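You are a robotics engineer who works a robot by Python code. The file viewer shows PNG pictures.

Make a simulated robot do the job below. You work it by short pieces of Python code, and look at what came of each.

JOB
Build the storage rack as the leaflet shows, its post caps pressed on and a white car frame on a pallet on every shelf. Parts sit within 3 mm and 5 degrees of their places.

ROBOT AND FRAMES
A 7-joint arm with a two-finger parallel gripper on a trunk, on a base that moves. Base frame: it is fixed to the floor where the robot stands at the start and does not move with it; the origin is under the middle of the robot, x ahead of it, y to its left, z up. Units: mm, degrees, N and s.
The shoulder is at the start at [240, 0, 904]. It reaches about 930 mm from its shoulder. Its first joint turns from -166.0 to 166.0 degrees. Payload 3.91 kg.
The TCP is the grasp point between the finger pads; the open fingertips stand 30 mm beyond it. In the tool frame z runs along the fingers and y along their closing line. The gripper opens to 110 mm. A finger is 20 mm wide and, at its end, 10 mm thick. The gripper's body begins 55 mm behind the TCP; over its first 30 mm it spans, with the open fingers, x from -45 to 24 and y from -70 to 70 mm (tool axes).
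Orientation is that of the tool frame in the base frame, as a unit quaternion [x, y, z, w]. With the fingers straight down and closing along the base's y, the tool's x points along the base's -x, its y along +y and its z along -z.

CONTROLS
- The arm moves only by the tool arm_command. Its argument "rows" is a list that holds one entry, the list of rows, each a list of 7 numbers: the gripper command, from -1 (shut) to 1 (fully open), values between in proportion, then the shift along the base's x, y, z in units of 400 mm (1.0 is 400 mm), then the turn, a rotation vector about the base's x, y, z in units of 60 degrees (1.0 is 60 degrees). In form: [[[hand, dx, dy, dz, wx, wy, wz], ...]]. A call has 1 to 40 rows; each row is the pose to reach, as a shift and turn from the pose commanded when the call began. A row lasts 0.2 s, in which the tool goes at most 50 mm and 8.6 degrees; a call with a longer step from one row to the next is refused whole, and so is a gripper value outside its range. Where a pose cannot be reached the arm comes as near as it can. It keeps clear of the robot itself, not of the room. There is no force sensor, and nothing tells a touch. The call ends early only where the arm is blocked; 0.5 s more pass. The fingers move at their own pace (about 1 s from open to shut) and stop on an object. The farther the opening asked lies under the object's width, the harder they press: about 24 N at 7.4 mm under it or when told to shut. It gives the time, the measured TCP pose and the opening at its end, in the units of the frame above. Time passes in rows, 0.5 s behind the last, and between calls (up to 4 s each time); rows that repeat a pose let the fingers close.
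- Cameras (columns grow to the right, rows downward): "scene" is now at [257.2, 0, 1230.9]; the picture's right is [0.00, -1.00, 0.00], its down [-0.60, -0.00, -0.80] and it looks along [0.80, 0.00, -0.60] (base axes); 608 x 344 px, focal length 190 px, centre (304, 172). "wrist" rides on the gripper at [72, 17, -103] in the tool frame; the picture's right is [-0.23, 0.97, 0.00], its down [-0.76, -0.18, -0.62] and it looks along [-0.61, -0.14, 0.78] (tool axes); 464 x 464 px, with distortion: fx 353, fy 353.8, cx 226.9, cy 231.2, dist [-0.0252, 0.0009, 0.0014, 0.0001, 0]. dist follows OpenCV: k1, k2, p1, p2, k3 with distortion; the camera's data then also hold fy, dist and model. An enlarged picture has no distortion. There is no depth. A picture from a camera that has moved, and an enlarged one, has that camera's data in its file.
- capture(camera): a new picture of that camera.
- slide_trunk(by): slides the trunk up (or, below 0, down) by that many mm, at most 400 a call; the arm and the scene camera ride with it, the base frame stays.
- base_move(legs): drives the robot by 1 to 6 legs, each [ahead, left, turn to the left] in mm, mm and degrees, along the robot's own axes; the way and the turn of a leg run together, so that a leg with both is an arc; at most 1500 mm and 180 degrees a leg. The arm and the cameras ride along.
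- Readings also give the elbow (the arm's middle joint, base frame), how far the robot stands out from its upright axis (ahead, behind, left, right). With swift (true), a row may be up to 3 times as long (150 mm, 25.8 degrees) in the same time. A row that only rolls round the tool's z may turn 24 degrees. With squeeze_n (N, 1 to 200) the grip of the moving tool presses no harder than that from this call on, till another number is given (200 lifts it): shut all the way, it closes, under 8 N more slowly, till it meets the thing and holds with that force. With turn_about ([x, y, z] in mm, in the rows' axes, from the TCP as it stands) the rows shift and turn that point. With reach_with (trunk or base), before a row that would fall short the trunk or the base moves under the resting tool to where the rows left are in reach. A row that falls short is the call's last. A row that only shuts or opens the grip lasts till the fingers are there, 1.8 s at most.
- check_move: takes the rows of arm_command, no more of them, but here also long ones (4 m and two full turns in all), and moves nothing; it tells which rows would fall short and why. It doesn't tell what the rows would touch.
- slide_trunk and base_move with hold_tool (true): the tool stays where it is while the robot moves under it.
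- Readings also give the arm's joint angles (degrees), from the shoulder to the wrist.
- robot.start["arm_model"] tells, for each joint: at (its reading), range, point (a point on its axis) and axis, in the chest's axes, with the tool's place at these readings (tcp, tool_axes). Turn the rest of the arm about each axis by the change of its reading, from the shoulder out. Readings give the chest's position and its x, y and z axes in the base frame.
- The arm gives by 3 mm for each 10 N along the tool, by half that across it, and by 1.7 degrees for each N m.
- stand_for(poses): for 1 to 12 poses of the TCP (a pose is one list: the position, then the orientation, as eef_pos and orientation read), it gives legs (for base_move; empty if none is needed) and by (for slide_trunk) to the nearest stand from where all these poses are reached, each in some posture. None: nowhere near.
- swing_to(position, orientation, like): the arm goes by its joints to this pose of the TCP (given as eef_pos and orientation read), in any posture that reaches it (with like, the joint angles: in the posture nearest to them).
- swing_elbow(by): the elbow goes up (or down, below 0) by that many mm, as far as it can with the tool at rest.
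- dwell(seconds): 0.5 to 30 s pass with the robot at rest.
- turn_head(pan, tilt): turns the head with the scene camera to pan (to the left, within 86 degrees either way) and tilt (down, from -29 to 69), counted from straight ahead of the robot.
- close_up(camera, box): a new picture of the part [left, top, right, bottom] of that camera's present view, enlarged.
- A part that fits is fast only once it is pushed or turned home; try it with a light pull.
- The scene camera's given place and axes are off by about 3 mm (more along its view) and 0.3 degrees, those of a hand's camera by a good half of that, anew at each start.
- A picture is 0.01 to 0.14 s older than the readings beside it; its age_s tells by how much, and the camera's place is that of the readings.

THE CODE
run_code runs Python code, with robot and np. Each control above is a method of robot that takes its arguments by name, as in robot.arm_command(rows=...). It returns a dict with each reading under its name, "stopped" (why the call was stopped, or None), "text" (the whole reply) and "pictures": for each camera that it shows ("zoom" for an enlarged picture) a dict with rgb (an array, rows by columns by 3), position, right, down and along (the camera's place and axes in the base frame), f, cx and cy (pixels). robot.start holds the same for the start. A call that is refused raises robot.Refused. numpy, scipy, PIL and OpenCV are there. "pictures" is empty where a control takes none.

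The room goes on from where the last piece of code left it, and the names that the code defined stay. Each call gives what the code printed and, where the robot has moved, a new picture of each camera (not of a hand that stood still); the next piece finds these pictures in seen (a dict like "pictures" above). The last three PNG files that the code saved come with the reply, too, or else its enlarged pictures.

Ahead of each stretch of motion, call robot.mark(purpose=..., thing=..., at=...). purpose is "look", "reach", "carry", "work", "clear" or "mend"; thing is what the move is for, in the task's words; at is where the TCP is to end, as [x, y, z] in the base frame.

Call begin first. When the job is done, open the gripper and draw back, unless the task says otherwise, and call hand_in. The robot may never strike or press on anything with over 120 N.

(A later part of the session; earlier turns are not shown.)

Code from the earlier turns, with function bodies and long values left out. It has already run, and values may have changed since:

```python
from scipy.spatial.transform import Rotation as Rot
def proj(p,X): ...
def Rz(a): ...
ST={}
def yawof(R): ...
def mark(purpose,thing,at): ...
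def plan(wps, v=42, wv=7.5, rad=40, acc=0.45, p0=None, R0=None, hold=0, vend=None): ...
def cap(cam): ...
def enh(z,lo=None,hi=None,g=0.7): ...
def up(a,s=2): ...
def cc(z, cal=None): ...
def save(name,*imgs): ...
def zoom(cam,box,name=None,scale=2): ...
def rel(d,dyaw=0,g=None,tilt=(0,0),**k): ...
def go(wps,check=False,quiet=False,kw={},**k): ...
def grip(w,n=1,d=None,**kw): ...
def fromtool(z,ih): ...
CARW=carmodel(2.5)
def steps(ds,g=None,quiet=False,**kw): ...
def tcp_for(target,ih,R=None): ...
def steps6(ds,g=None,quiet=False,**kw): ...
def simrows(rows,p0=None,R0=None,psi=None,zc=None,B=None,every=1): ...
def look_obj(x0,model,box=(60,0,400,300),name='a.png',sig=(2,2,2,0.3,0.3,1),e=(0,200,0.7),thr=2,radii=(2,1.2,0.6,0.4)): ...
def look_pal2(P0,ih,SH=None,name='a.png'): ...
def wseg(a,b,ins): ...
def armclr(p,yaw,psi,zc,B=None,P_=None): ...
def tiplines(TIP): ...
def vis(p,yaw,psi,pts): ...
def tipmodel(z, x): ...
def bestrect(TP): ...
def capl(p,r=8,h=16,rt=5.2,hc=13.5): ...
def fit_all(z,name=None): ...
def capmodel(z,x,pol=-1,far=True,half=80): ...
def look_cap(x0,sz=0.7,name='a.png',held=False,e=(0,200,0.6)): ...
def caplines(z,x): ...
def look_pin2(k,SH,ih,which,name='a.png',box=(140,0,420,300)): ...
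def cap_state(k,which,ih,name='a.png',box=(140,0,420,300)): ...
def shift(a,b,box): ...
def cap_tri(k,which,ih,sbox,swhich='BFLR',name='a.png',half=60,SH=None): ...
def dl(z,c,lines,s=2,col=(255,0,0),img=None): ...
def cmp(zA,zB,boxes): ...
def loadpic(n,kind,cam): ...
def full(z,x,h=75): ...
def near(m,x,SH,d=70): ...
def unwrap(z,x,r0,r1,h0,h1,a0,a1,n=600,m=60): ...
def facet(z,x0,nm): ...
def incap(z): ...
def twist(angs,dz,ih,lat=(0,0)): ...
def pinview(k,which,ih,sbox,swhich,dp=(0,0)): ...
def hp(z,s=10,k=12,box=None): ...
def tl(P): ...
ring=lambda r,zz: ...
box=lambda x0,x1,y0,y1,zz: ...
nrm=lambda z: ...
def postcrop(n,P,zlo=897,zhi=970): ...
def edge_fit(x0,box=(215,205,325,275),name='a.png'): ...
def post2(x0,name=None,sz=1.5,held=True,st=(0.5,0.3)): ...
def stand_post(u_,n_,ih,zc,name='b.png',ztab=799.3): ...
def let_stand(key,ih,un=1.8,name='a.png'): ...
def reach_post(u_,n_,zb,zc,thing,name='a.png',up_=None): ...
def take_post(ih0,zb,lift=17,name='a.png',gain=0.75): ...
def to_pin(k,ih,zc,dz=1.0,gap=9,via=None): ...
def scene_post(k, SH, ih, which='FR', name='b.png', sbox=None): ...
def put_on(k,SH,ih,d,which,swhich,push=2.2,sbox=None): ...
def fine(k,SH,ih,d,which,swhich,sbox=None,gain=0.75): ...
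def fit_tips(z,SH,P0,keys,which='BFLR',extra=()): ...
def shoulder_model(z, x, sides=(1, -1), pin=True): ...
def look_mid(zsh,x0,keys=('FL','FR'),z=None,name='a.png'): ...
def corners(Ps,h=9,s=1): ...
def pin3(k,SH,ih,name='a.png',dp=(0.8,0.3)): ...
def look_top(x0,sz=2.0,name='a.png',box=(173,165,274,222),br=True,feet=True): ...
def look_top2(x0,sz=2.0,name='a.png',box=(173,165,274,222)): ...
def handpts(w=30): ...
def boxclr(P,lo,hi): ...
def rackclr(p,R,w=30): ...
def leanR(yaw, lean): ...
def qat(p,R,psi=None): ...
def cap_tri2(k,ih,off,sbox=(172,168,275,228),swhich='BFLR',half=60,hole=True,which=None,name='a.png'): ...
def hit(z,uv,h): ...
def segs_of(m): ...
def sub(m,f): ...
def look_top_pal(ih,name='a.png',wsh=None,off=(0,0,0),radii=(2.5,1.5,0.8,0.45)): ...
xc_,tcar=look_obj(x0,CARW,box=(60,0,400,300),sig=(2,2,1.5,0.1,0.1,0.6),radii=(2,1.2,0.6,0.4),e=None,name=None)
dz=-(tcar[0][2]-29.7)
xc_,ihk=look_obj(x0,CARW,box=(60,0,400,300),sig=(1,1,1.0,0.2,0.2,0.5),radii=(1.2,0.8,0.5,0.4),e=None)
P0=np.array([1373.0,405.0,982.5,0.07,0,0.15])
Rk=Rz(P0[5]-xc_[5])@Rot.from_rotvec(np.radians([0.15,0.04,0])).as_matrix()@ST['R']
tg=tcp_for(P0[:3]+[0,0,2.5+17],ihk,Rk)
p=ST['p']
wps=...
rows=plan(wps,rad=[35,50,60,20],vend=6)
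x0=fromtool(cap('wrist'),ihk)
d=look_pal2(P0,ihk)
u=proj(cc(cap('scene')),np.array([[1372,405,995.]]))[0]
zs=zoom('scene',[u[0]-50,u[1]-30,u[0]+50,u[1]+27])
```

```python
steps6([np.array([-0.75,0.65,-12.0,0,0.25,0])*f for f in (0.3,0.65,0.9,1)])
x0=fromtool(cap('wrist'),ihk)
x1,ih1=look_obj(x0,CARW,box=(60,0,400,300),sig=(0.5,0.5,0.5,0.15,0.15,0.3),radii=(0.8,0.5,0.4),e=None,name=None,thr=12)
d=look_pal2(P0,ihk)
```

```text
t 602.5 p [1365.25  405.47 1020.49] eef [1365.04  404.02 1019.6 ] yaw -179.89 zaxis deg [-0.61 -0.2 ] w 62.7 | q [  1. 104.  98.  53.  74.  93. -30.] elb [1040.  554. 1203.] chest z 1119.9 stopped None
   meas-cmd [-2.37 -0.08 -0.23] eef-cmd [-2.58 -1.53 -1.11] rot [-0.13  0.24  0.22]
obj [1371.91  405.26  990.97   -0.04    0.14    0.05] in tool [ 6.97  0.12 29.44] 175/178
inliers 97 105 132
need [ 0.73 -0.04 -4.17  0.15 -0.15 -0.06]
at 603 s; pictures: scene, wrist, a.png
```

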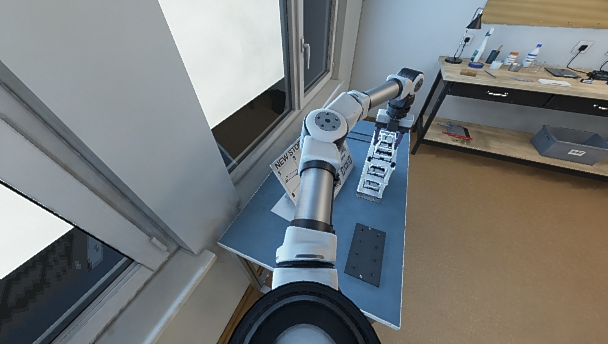

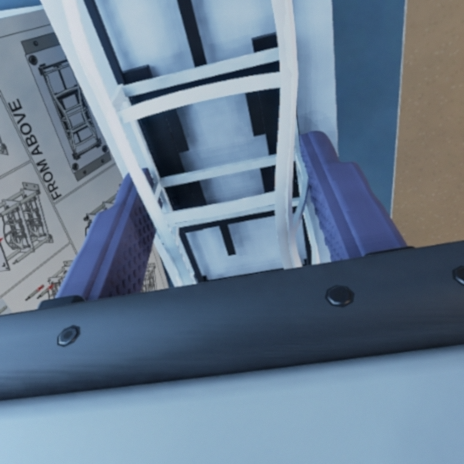

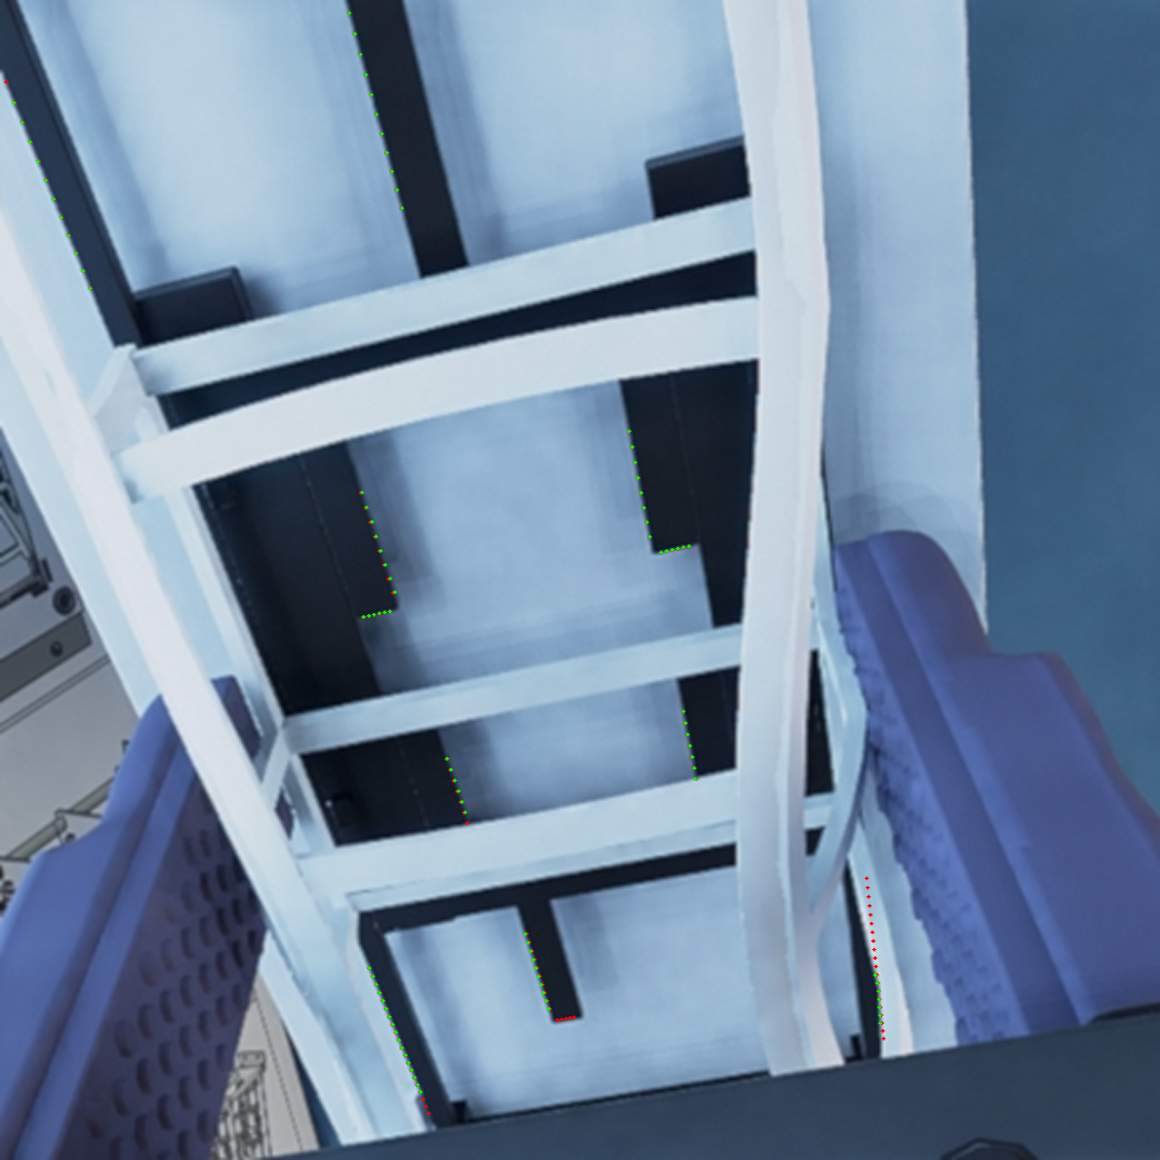

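```python
ihk=((ihk[0]+ih1[0])/2,ihk[1])
steps([(0.45,-0.1,-1.7)],quiet=True)
d=look_pal2(P0,ihk)
c=proj(cc(cap('wrist')),np.array([P0[:3]+[20,27.5,2],P0[:3]+[-20,27.5,2]])); print(c)
zz=zoom('wrist',[105,95,215,235]); save('b.png',up(enh(zz,0,255,0.55),2))
```

```text
inliers 105 108 132
need [ 0.65  0.74 -2.74  0.08 -0.04  0.  ]
[[139.23 121.71]
 [171.11 202.4 ]]
at 603 s; pictures: scene, wrist, a.png, b.png
```

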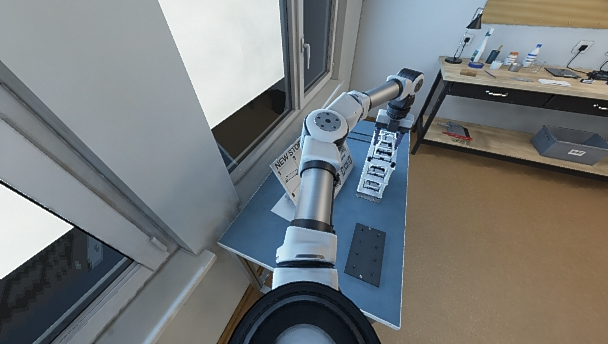

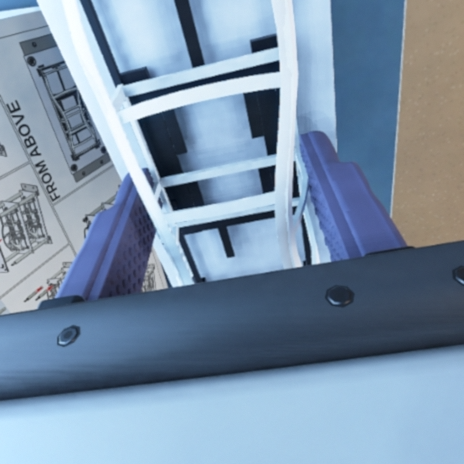

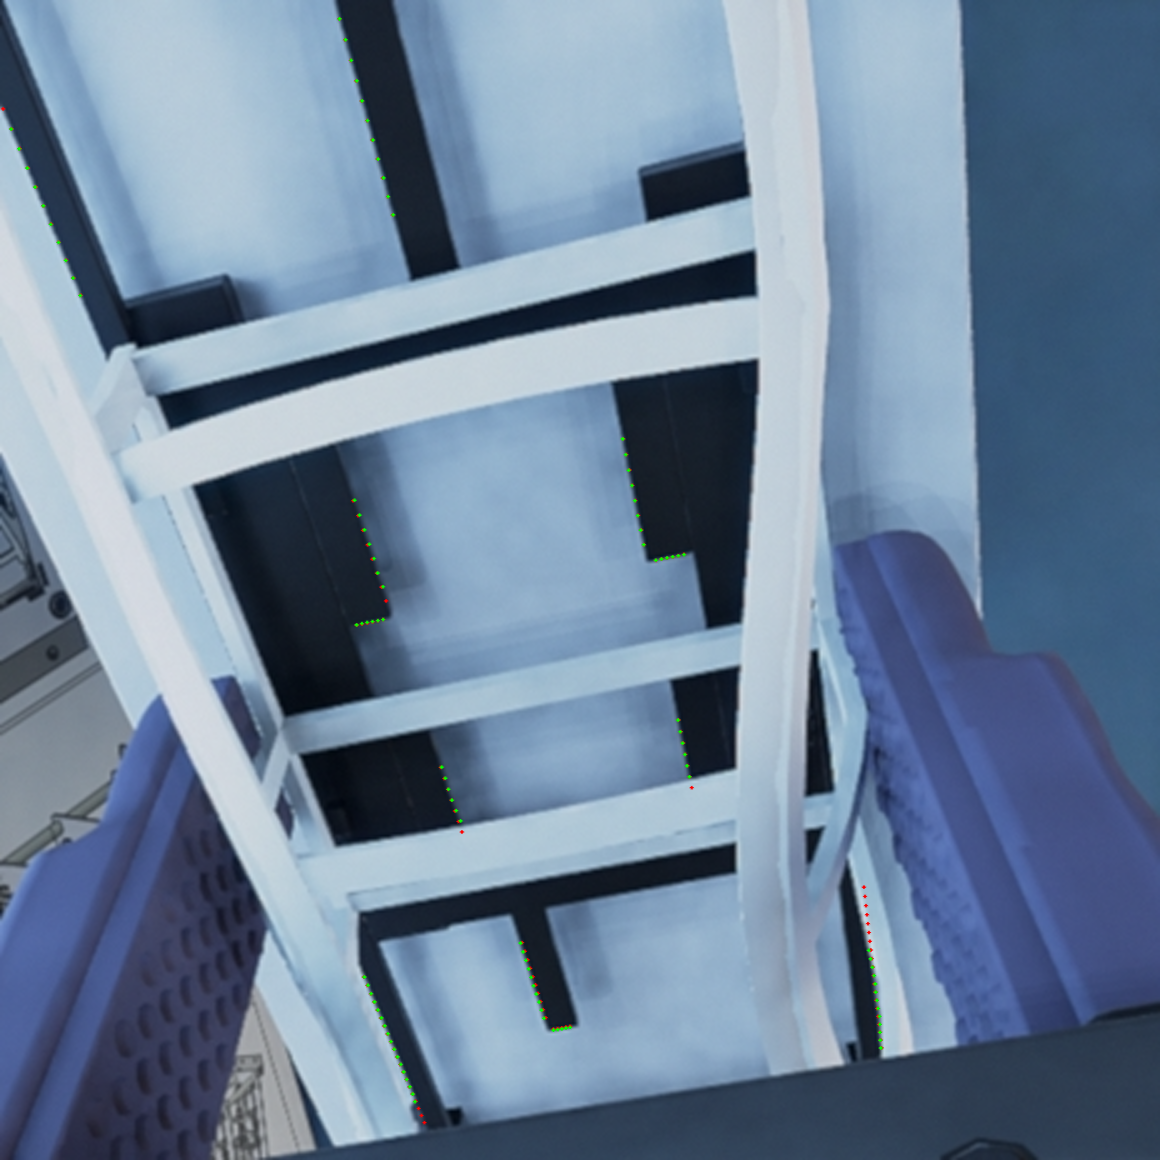

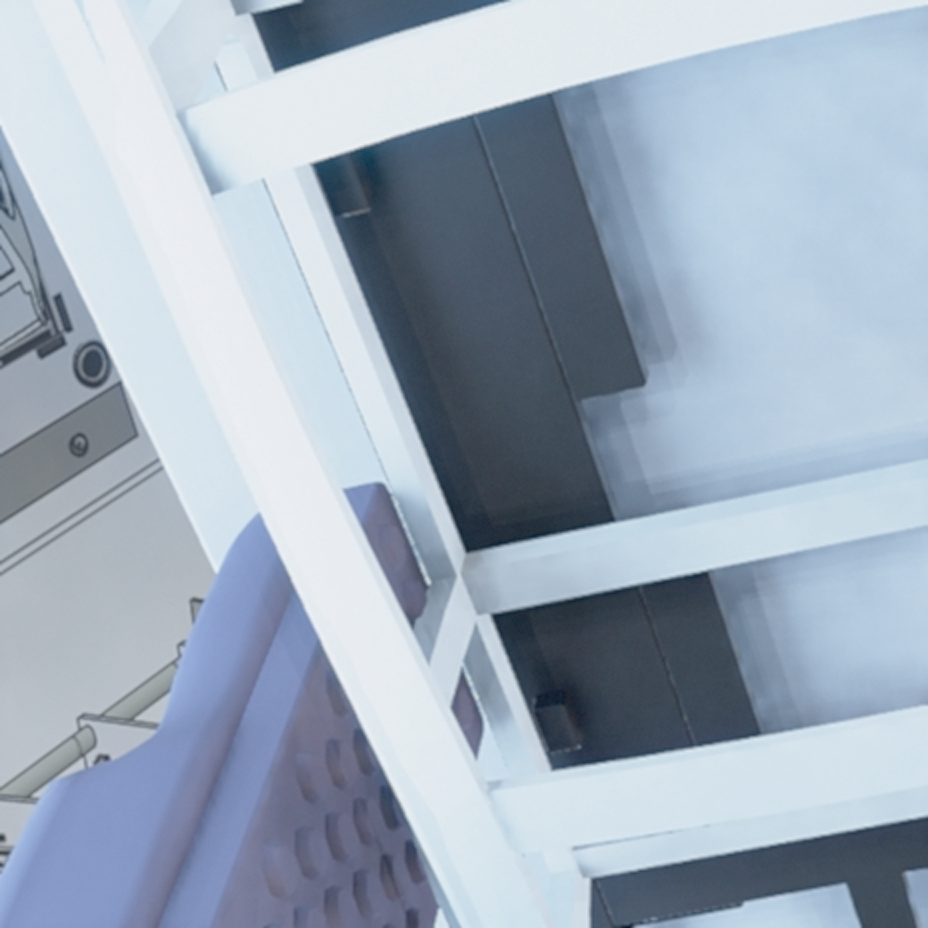

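```python
steps([(0.35,0.25,-0.9),(0.35,0.25,-3.4)])
d=look_pal2(P0,ihk)
zz=zoom('wrist',[105,95,215,235]); save('b.png',up(enh(zz,0,255,0.55),2))
```

```text
t 603.6 p [1365.66  404.24 1017.8 ] eef [1366.83  403.62 1018.  ] yaw -179.84 zaxis deg [-0.21  0.24] w 62.7 | q [  1. 104.  98.  53.  74.  92. -30.] elb [1042.  555. 1199.] chest z 1120.1 stopped None
   meas-cmd [-2.75 -1.46  2.18] eef-cmd [-1.59 -2.08  2.39] rot [ 0.31 -0.16  0.27]
inliers 99 107 132
need [-0.08  0.5  -2.03 -0.32  0.29 -0.11]
at 604 s; pictures: scene, wrist, a.png, b.png
```

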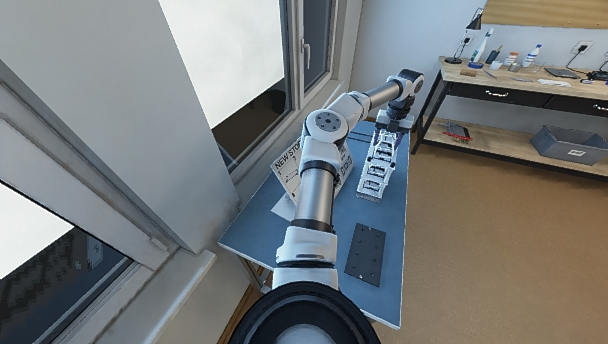

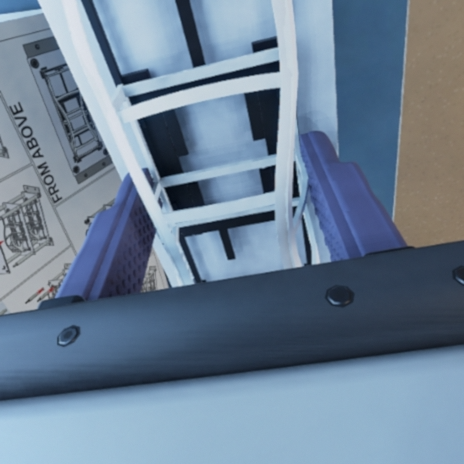

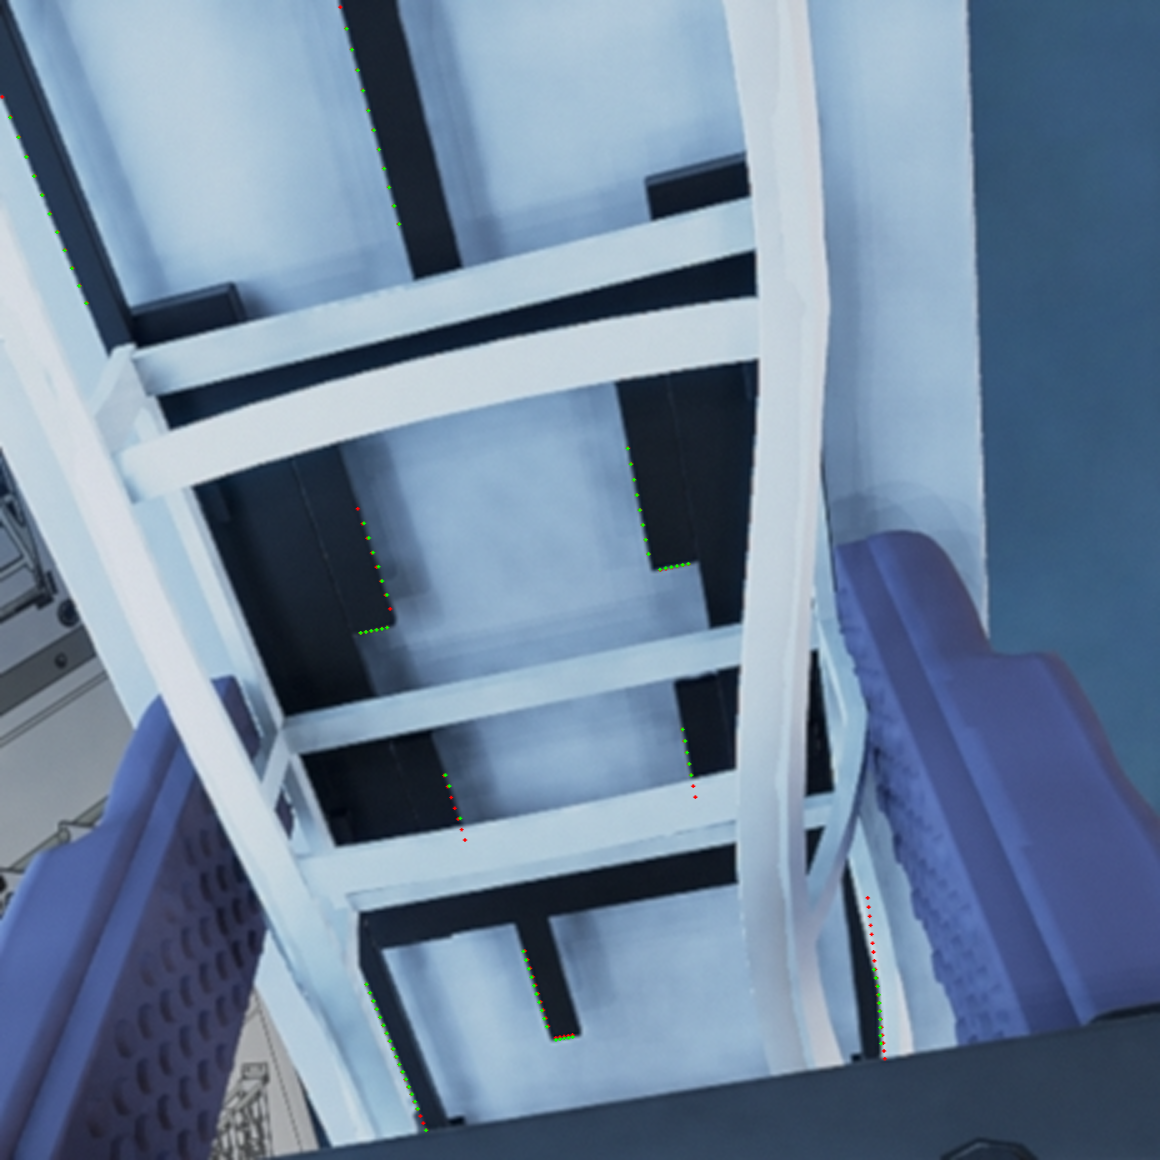

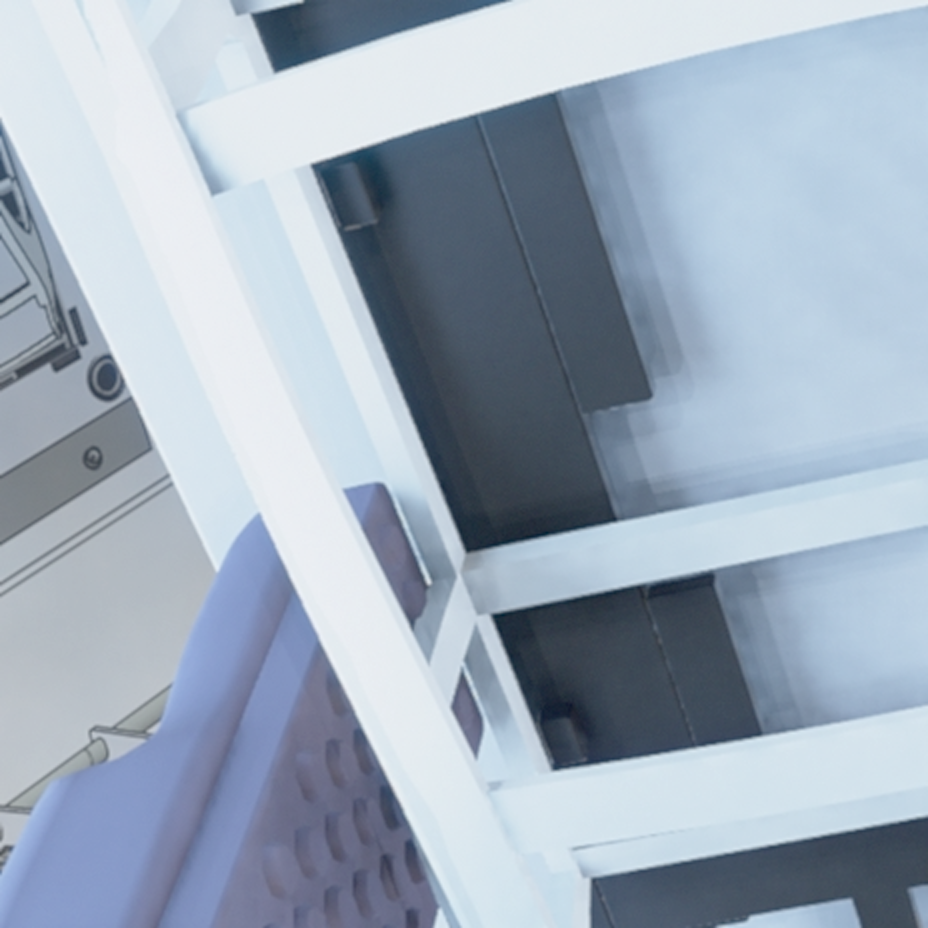

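```python
mark('mend','car frame',ST['p']+[0,0.4,-2])
steps([(0,0.2,2.0),(0,0.4,2.0)],quiet=True)
d=look_pal2(P0,ihk)
zz=zoom('wrist',[105,95,215,235]); save('b.png',up(enh(zz,0,255,0.55),2))
```

```text
inliers 101 106 132
need [-0.12  0.51 -2.13 -0.21  0.12 -0.15]
at 604 s; pictures: scene, wrist, a.png, b.png
```

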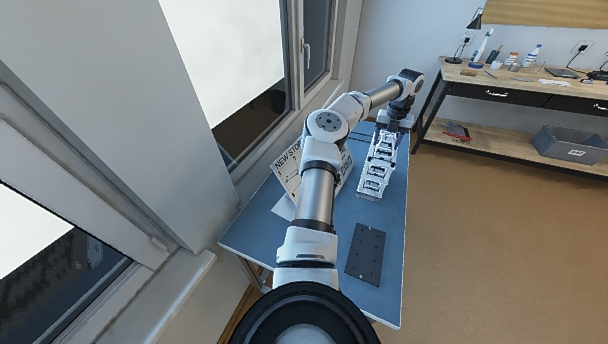

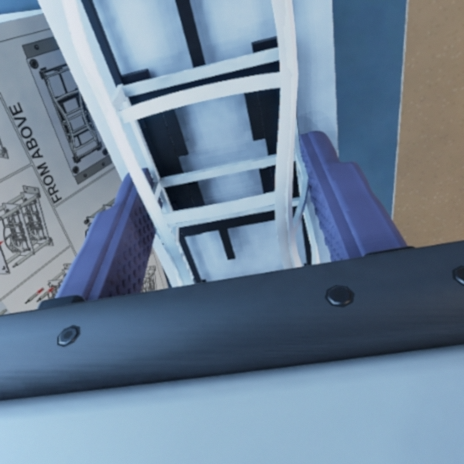

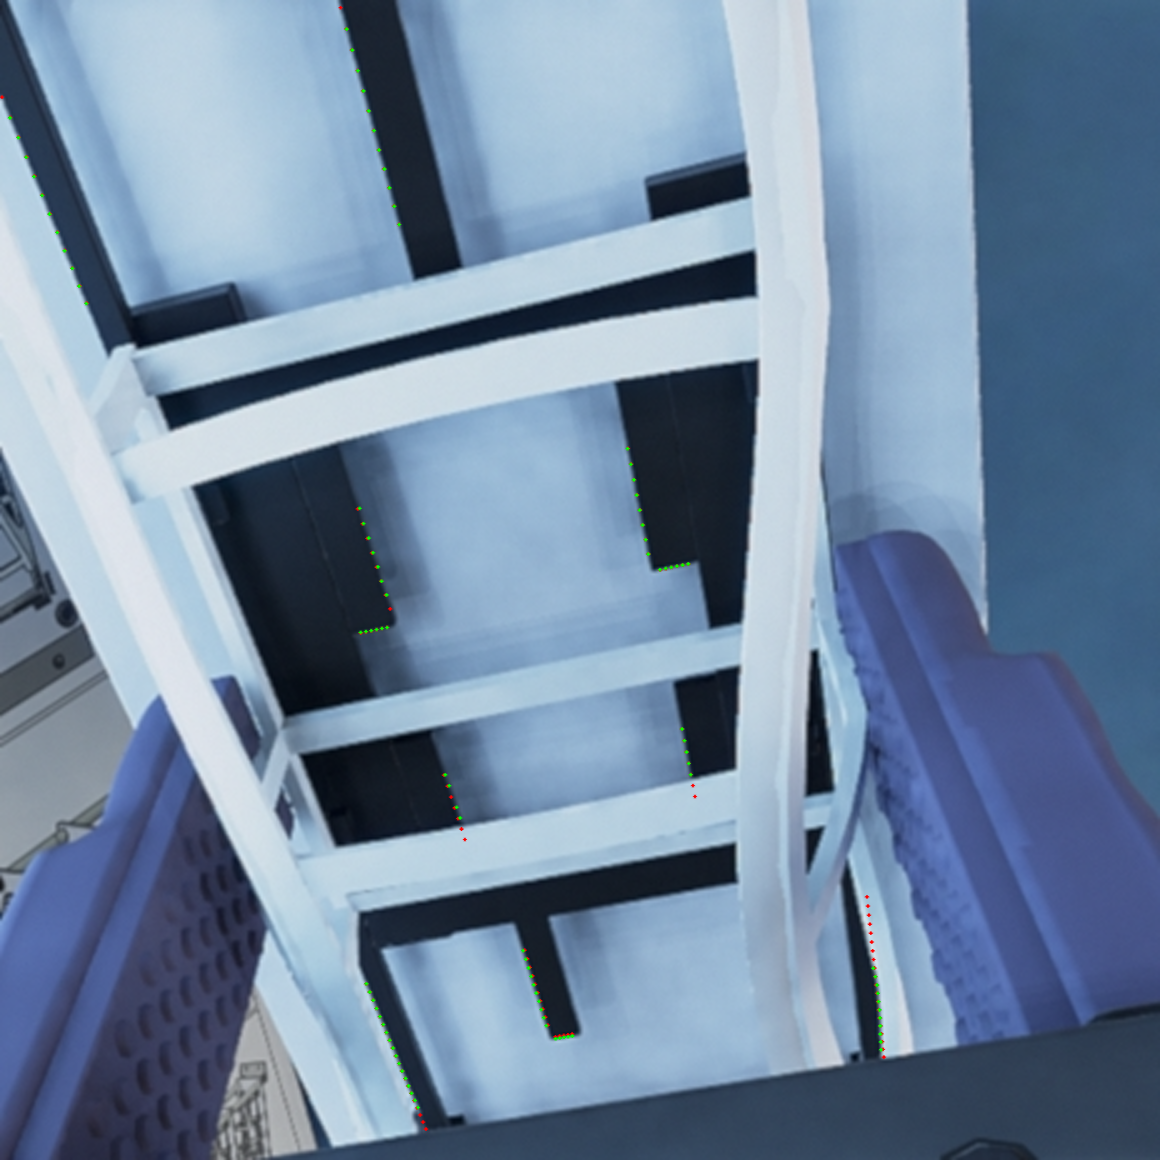

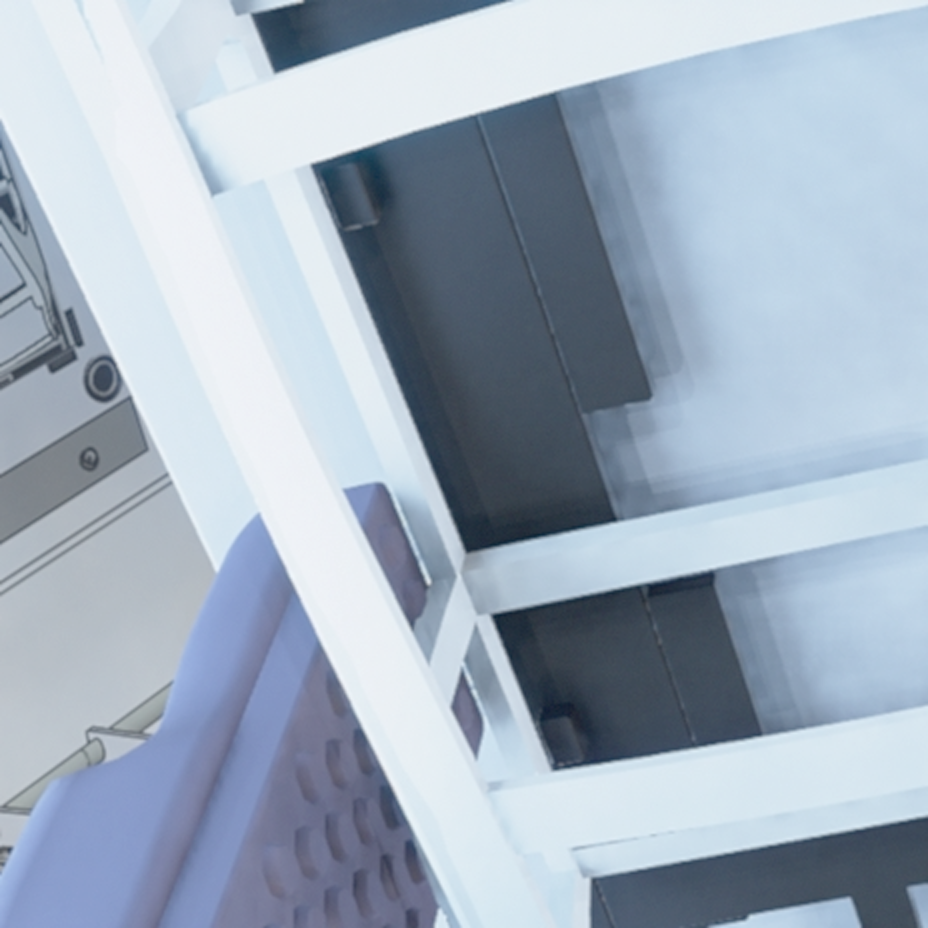

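```python
steps([(0,0.55,0.4)],quiet=True)
d=look_pal2(P0,ihk,name=None); print(ST['p']-ST['cp'],ST['pe']-ST['cp'])
zz=zoom('wrist',[105,95,215,235]); save('b.png',up(enh(zz,0,255,0.55),2))
```

```text
inliers 101 107 132
need [-0.13  0.49 -2.22 -0.03 -0.02 -0.15]
[-1.88 -0.51 -0.27] [-0.62 -1.95  1.19]
at 605 s; pictures: scene, wrist, b.png
```

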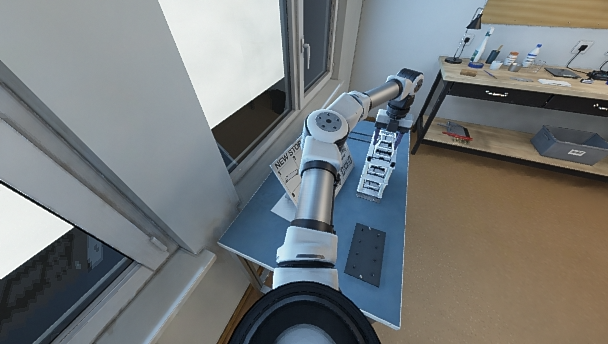

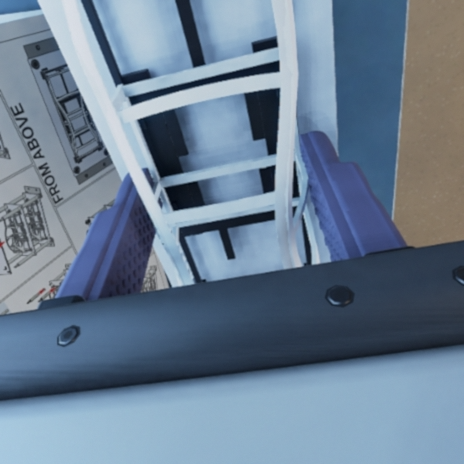

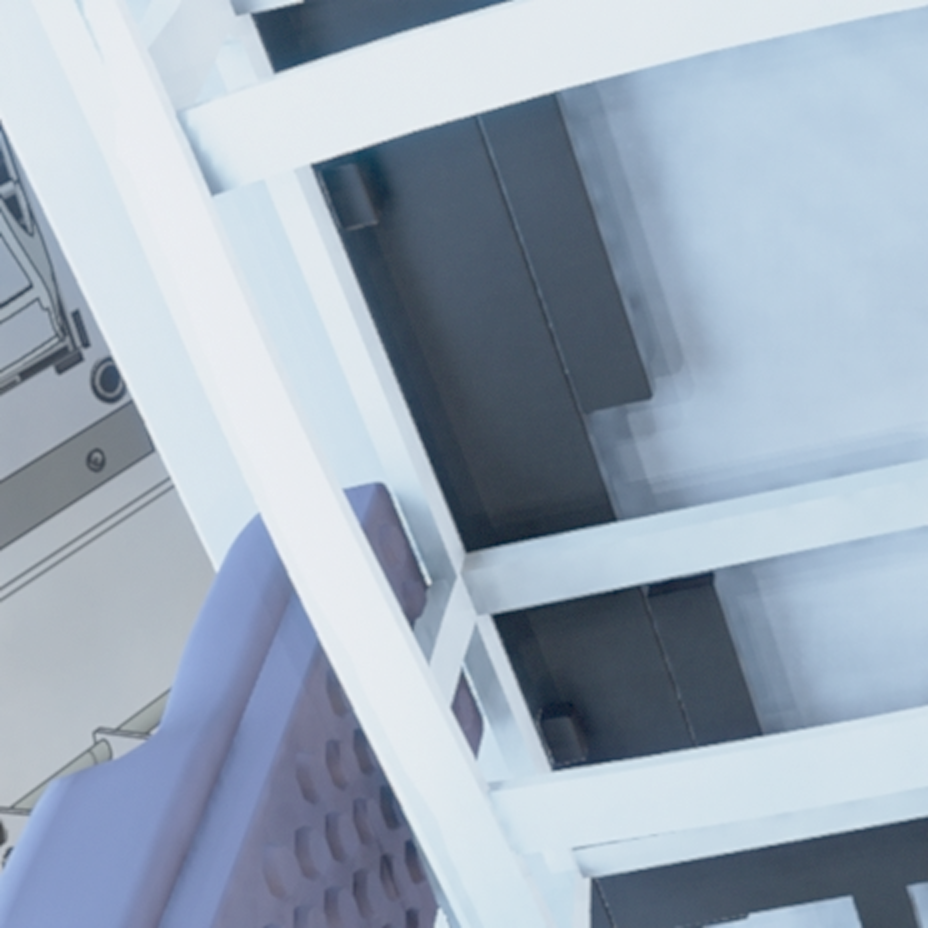

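```python
steps([(0,-0.2,0.9)],quiet=True)
d=look_pal2(P0,ihk,name=None); print(ST['p']-ST['cp'],ST['pe']-ST['cp'])
zz=zoom('wrist',[105,95,215,235]); save('b.png',up(enh(zz,0,255,0.55),2))
```

```text
inliers 103 108 132
need [-0.17  0.49 -2.24 -0.06 -0.02 -0.15]
[ 0.46 -2.22 -1.33] [-1.67 -1.58 -0.31]
at 605 s; pictures: scene, wrist, b.png
```

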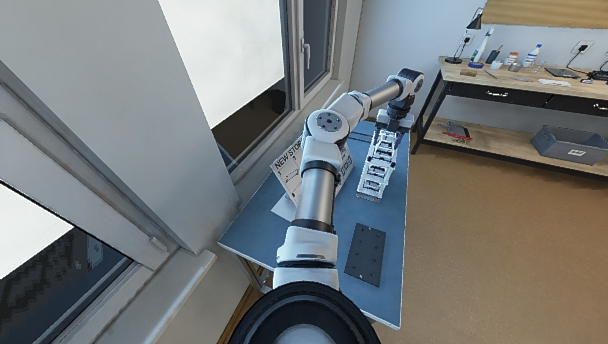

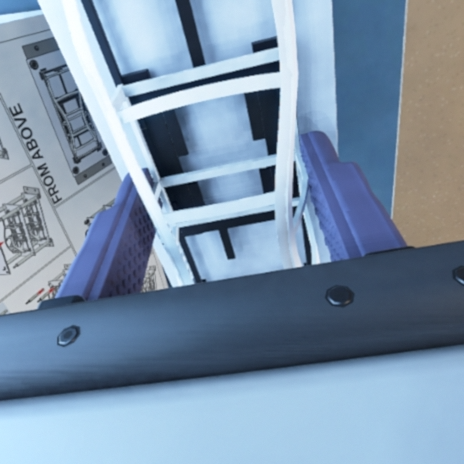

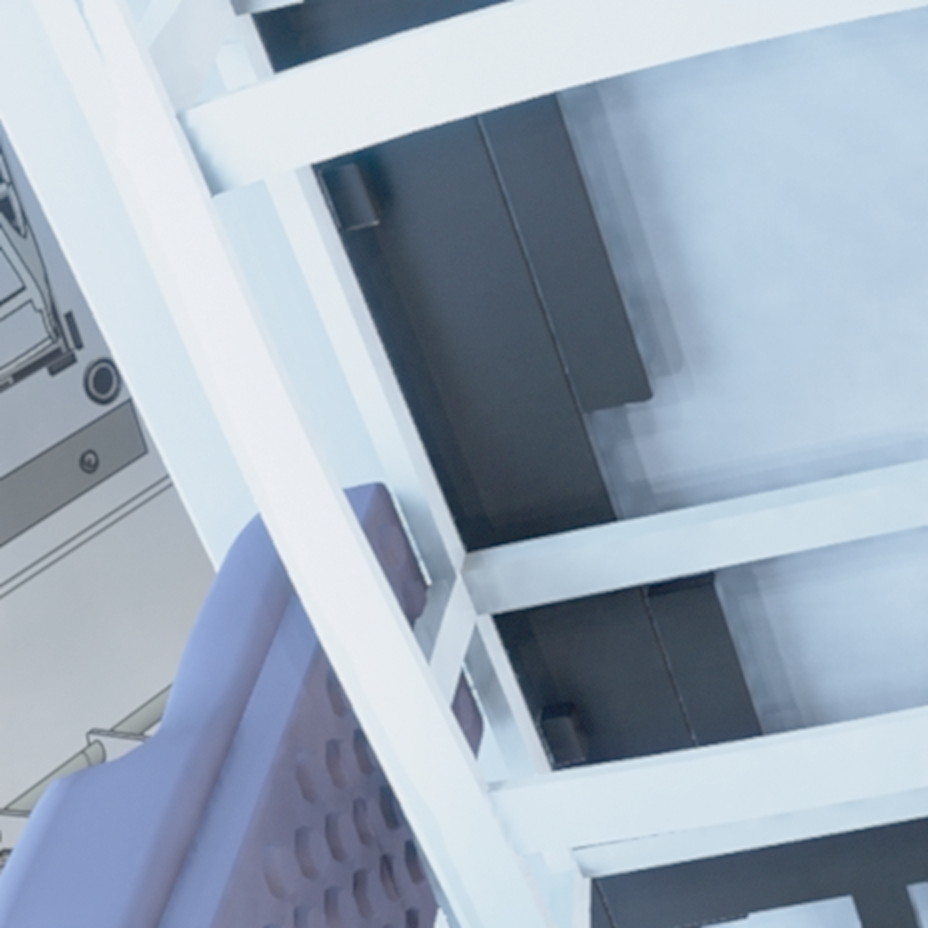

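```python
steps([(0,0.1,1.0),(0,0.35,1.0)],quiet=True)
d=look_pal2(P0,ihk,name=None); print(ST['p']-ST['cp'],ST['pe']-ST['cp'])
zz=zoom('wrist',[105,95,215,235]); save('b.png',up(enh(zz,0,255,0.55),2))
```

```text
inliers 92 94 132
need [-1.9  -0.82 -2.84  0.09 -0.09 -0.09]
[ 0.02 -1.51 -1.51] [-1.42 -1.19 -0.41]
at 606 s; pictures: scene, wrist, b.png
```

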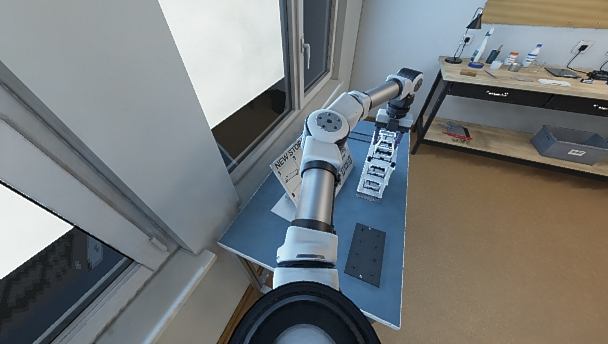

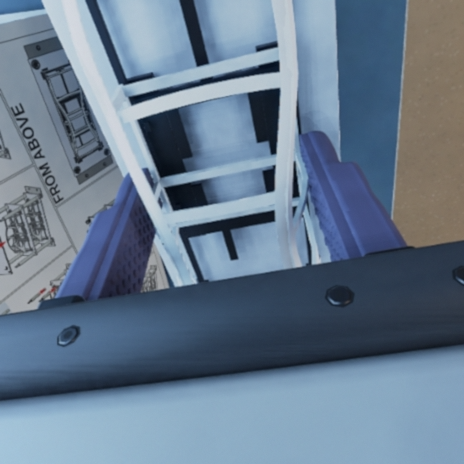

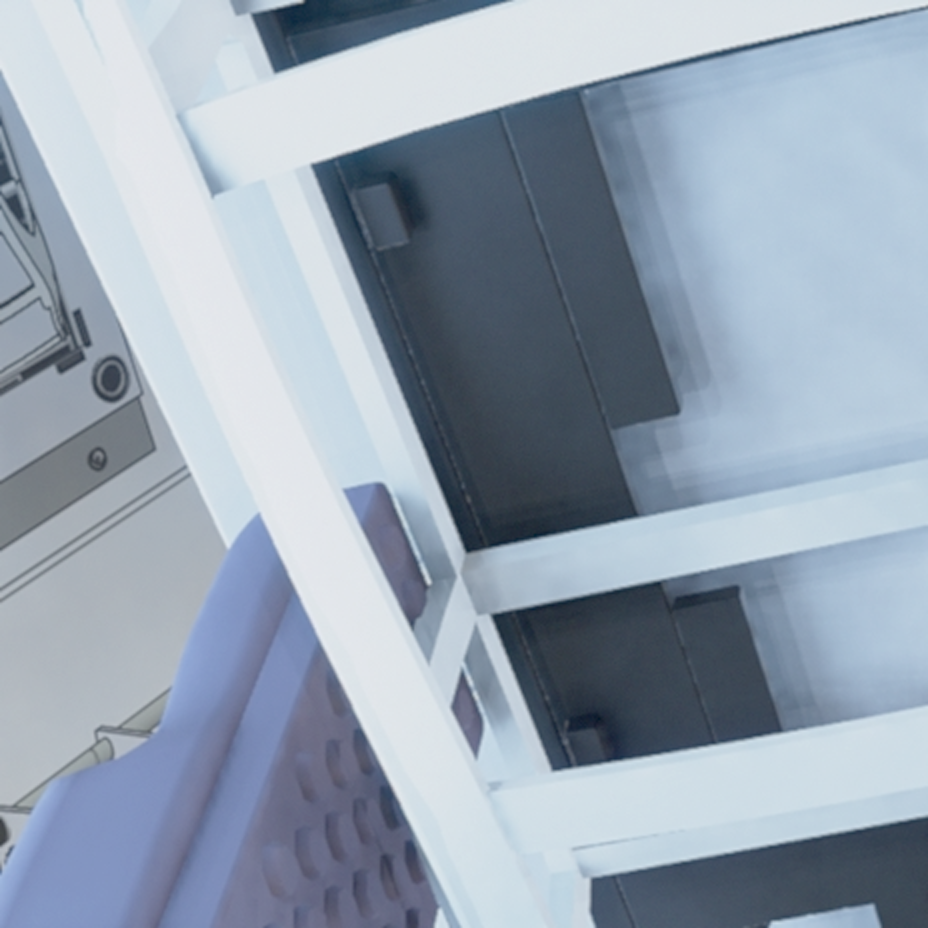

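```python
steps([(-0.9,-0.55,-0.3)],quiet=True)
d=look_pal2(P0,ihk,name=None); print(ST['p']-ST['cp'],ST['pe']-ST['cp'])
zz=zoom('wrist',[105,95,215,235]); save('b.png',up(enh(zz,0,255,0.55),2))
```

```text
inliers 94 95 132
need [-1.77 -0.55 -2.93  0.08 -0.06 -0.05]
[ 0.83 -1.22 -1.13] [-0.59 -0.92 -0.01]
at 606 s; pictures: scene, wrist, b.png
```

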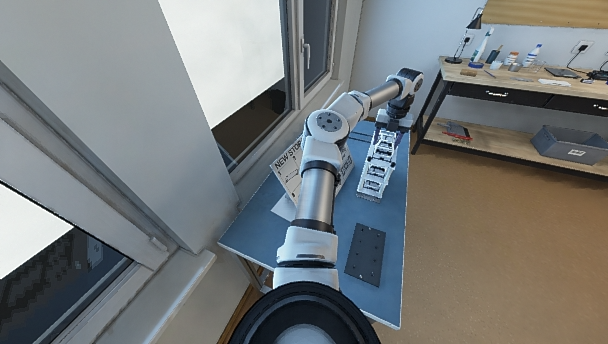

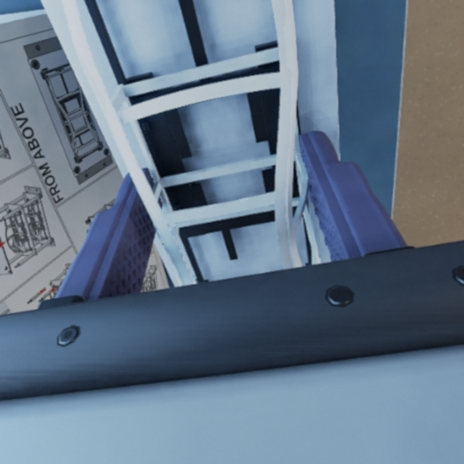

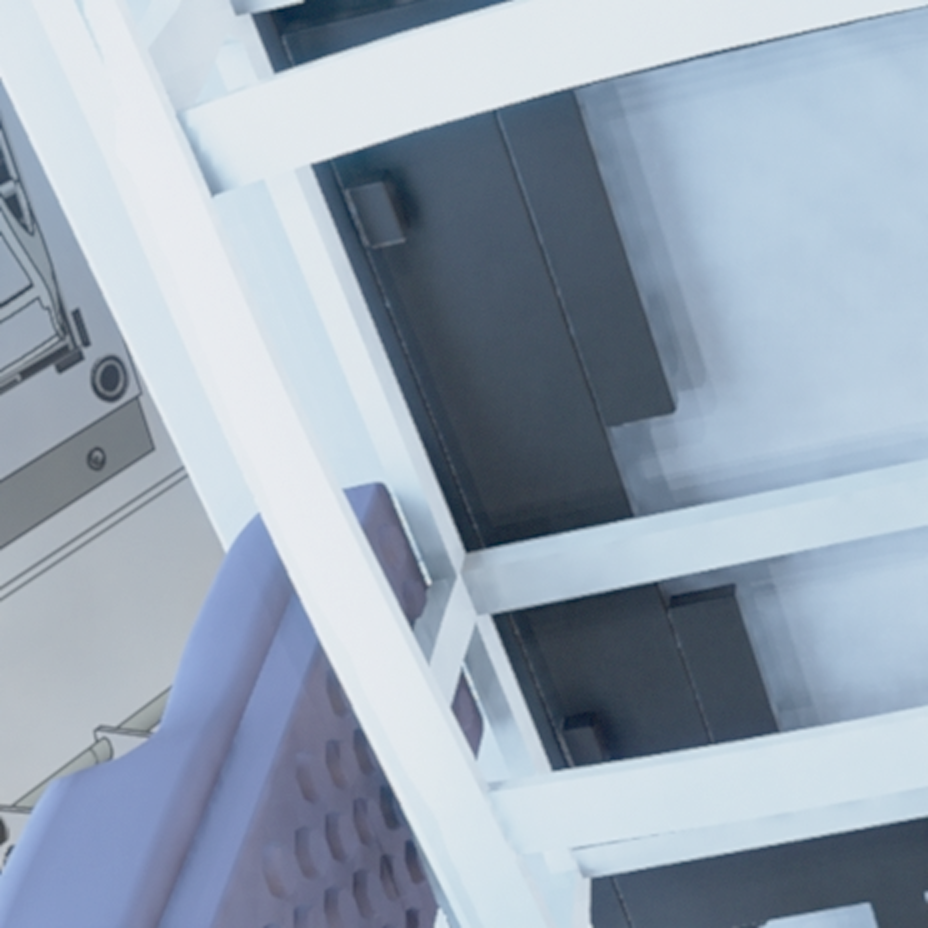

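```python
steps([(-0.5,-0.25,-0.3)],quiet=True)
d=look_pal2(P0,ihk,name=None); print(ST['p']-ST['cp'],ST['pe']-ST['cp'])
zz=zoom('wrist',[105,95,215,235]); save('b.png',up(enh(zz,0,255,0.55),2))
```

```text
inliers 95 102 132
need [-0.91 -0.2  -2.58  0.02 -0.06 -0.08]
[-1.2  -0.21 -0.32] [-0.06 -0.53 -1.11]
at 607 s; pictures: scene, wrist, b.png
```

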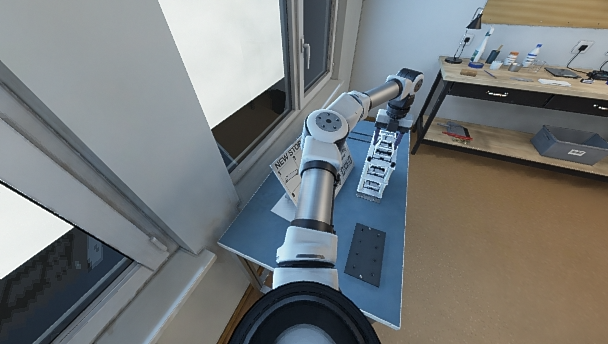

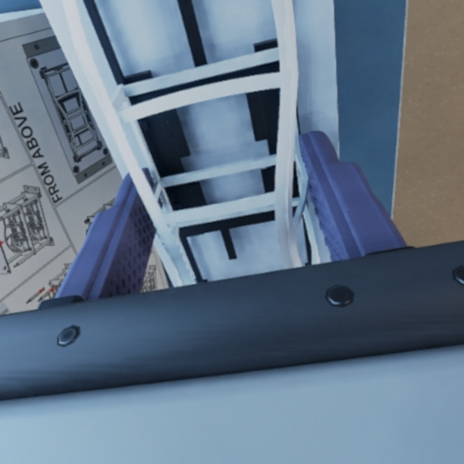

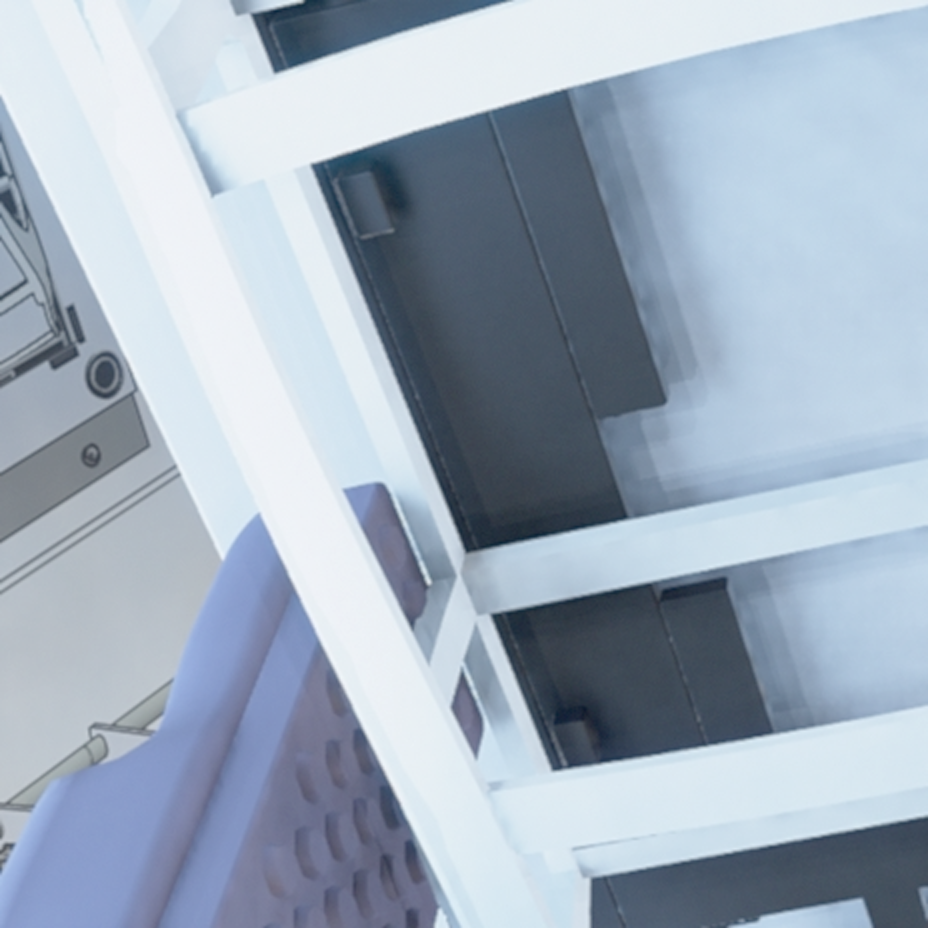

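```python
steps([(-0.2,-0.05,-0.8),(-0.25,-0.05,-1.7)],quiet=True)
d=look_pal2(P0,ihk,name=None); print(ST['p']-ST['cp'],ST['pe']-ST['cp'])
zz=zoom('wrist',[105,95,215,235]); save('b.png',up(enh(zz,0,255,0.55),2))
```

```text
inliers 92 94 132
need [-0.82 -0.21 -0.84 -0.11 -0.05 -0.07]
[ 0.38 -0.48 -0.49] [ 1.44 -0.76 -1.21]
at 607 s; pictures: scene, wrist, b.png
```

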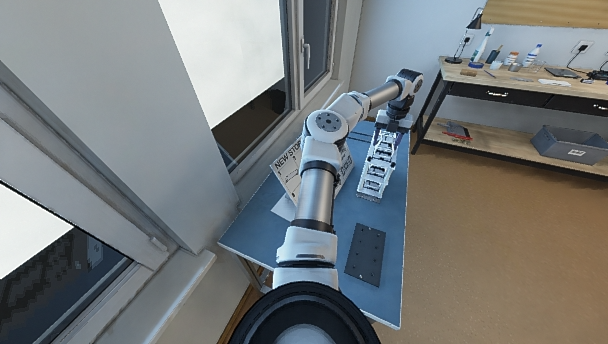

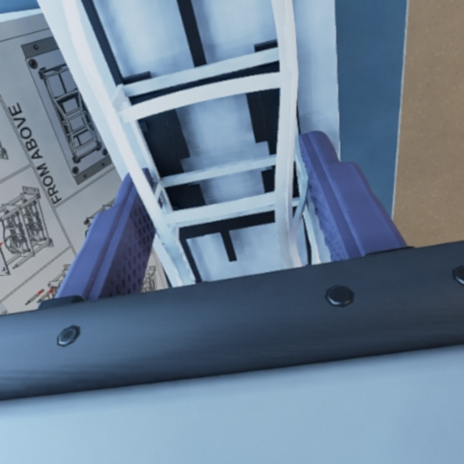

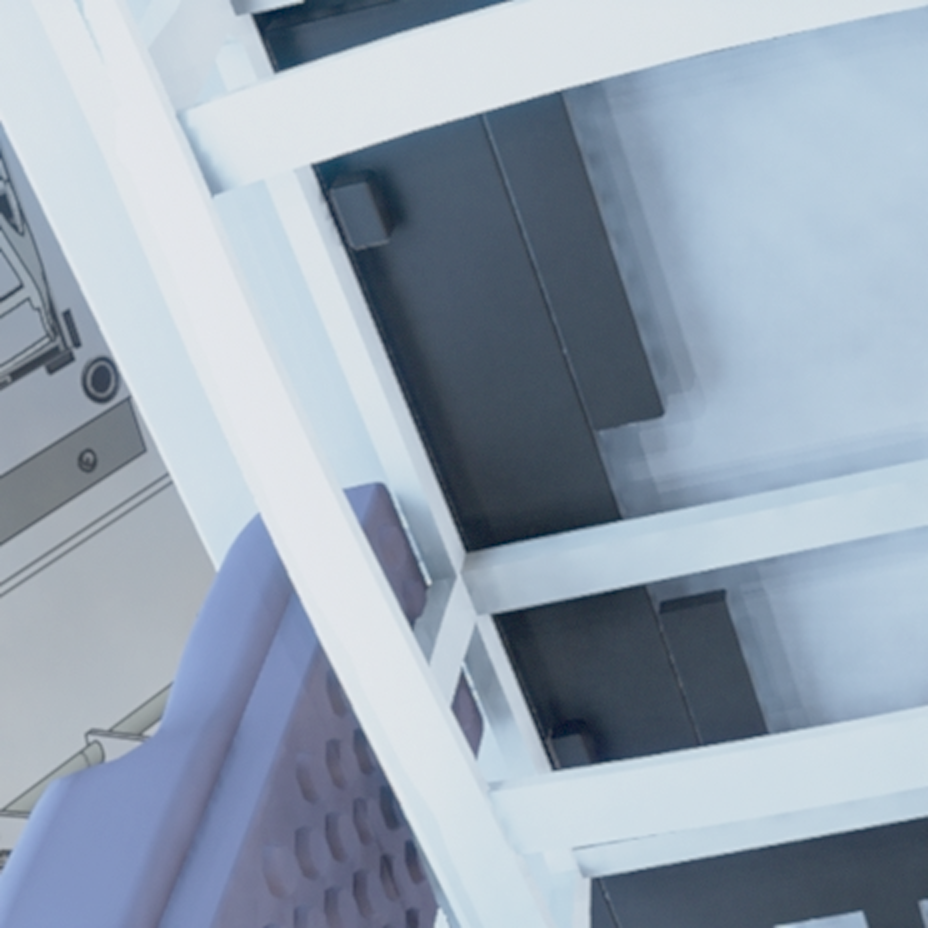

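```python
mark('carry','car frame',ST['p']+[-0.3,0,-0.8])
steps([(-0.2,0,-1.6)],quiet=True)
d=look_pal2(P0,ihk,name=None); print(ST['p']-ST['cp'],ST['pe']-ST['cp'])
zz=zoom('wrist',[105,95,215,235]); save('b.png',up(enh(zz,0,255,0.55),2))
u=proj(cc(cap('scene')),np.array([[1372,405,995.]]))[0]; zs=zoom('scene',[u[0]-50,u[1]-30,u[0]+50,u[1]+27]); save('a.png',up(zs['rgb'],2.5))
```

```text
inliers 92 97 132
need [-0.54 -0.11 -0.39 -0.    0.08 -0.11]
[-0.5  -0.56  0.94] [-0.6  -1.34 -0.31]
at 608 s; pictures: scene, wrist, b.png, a.png
```

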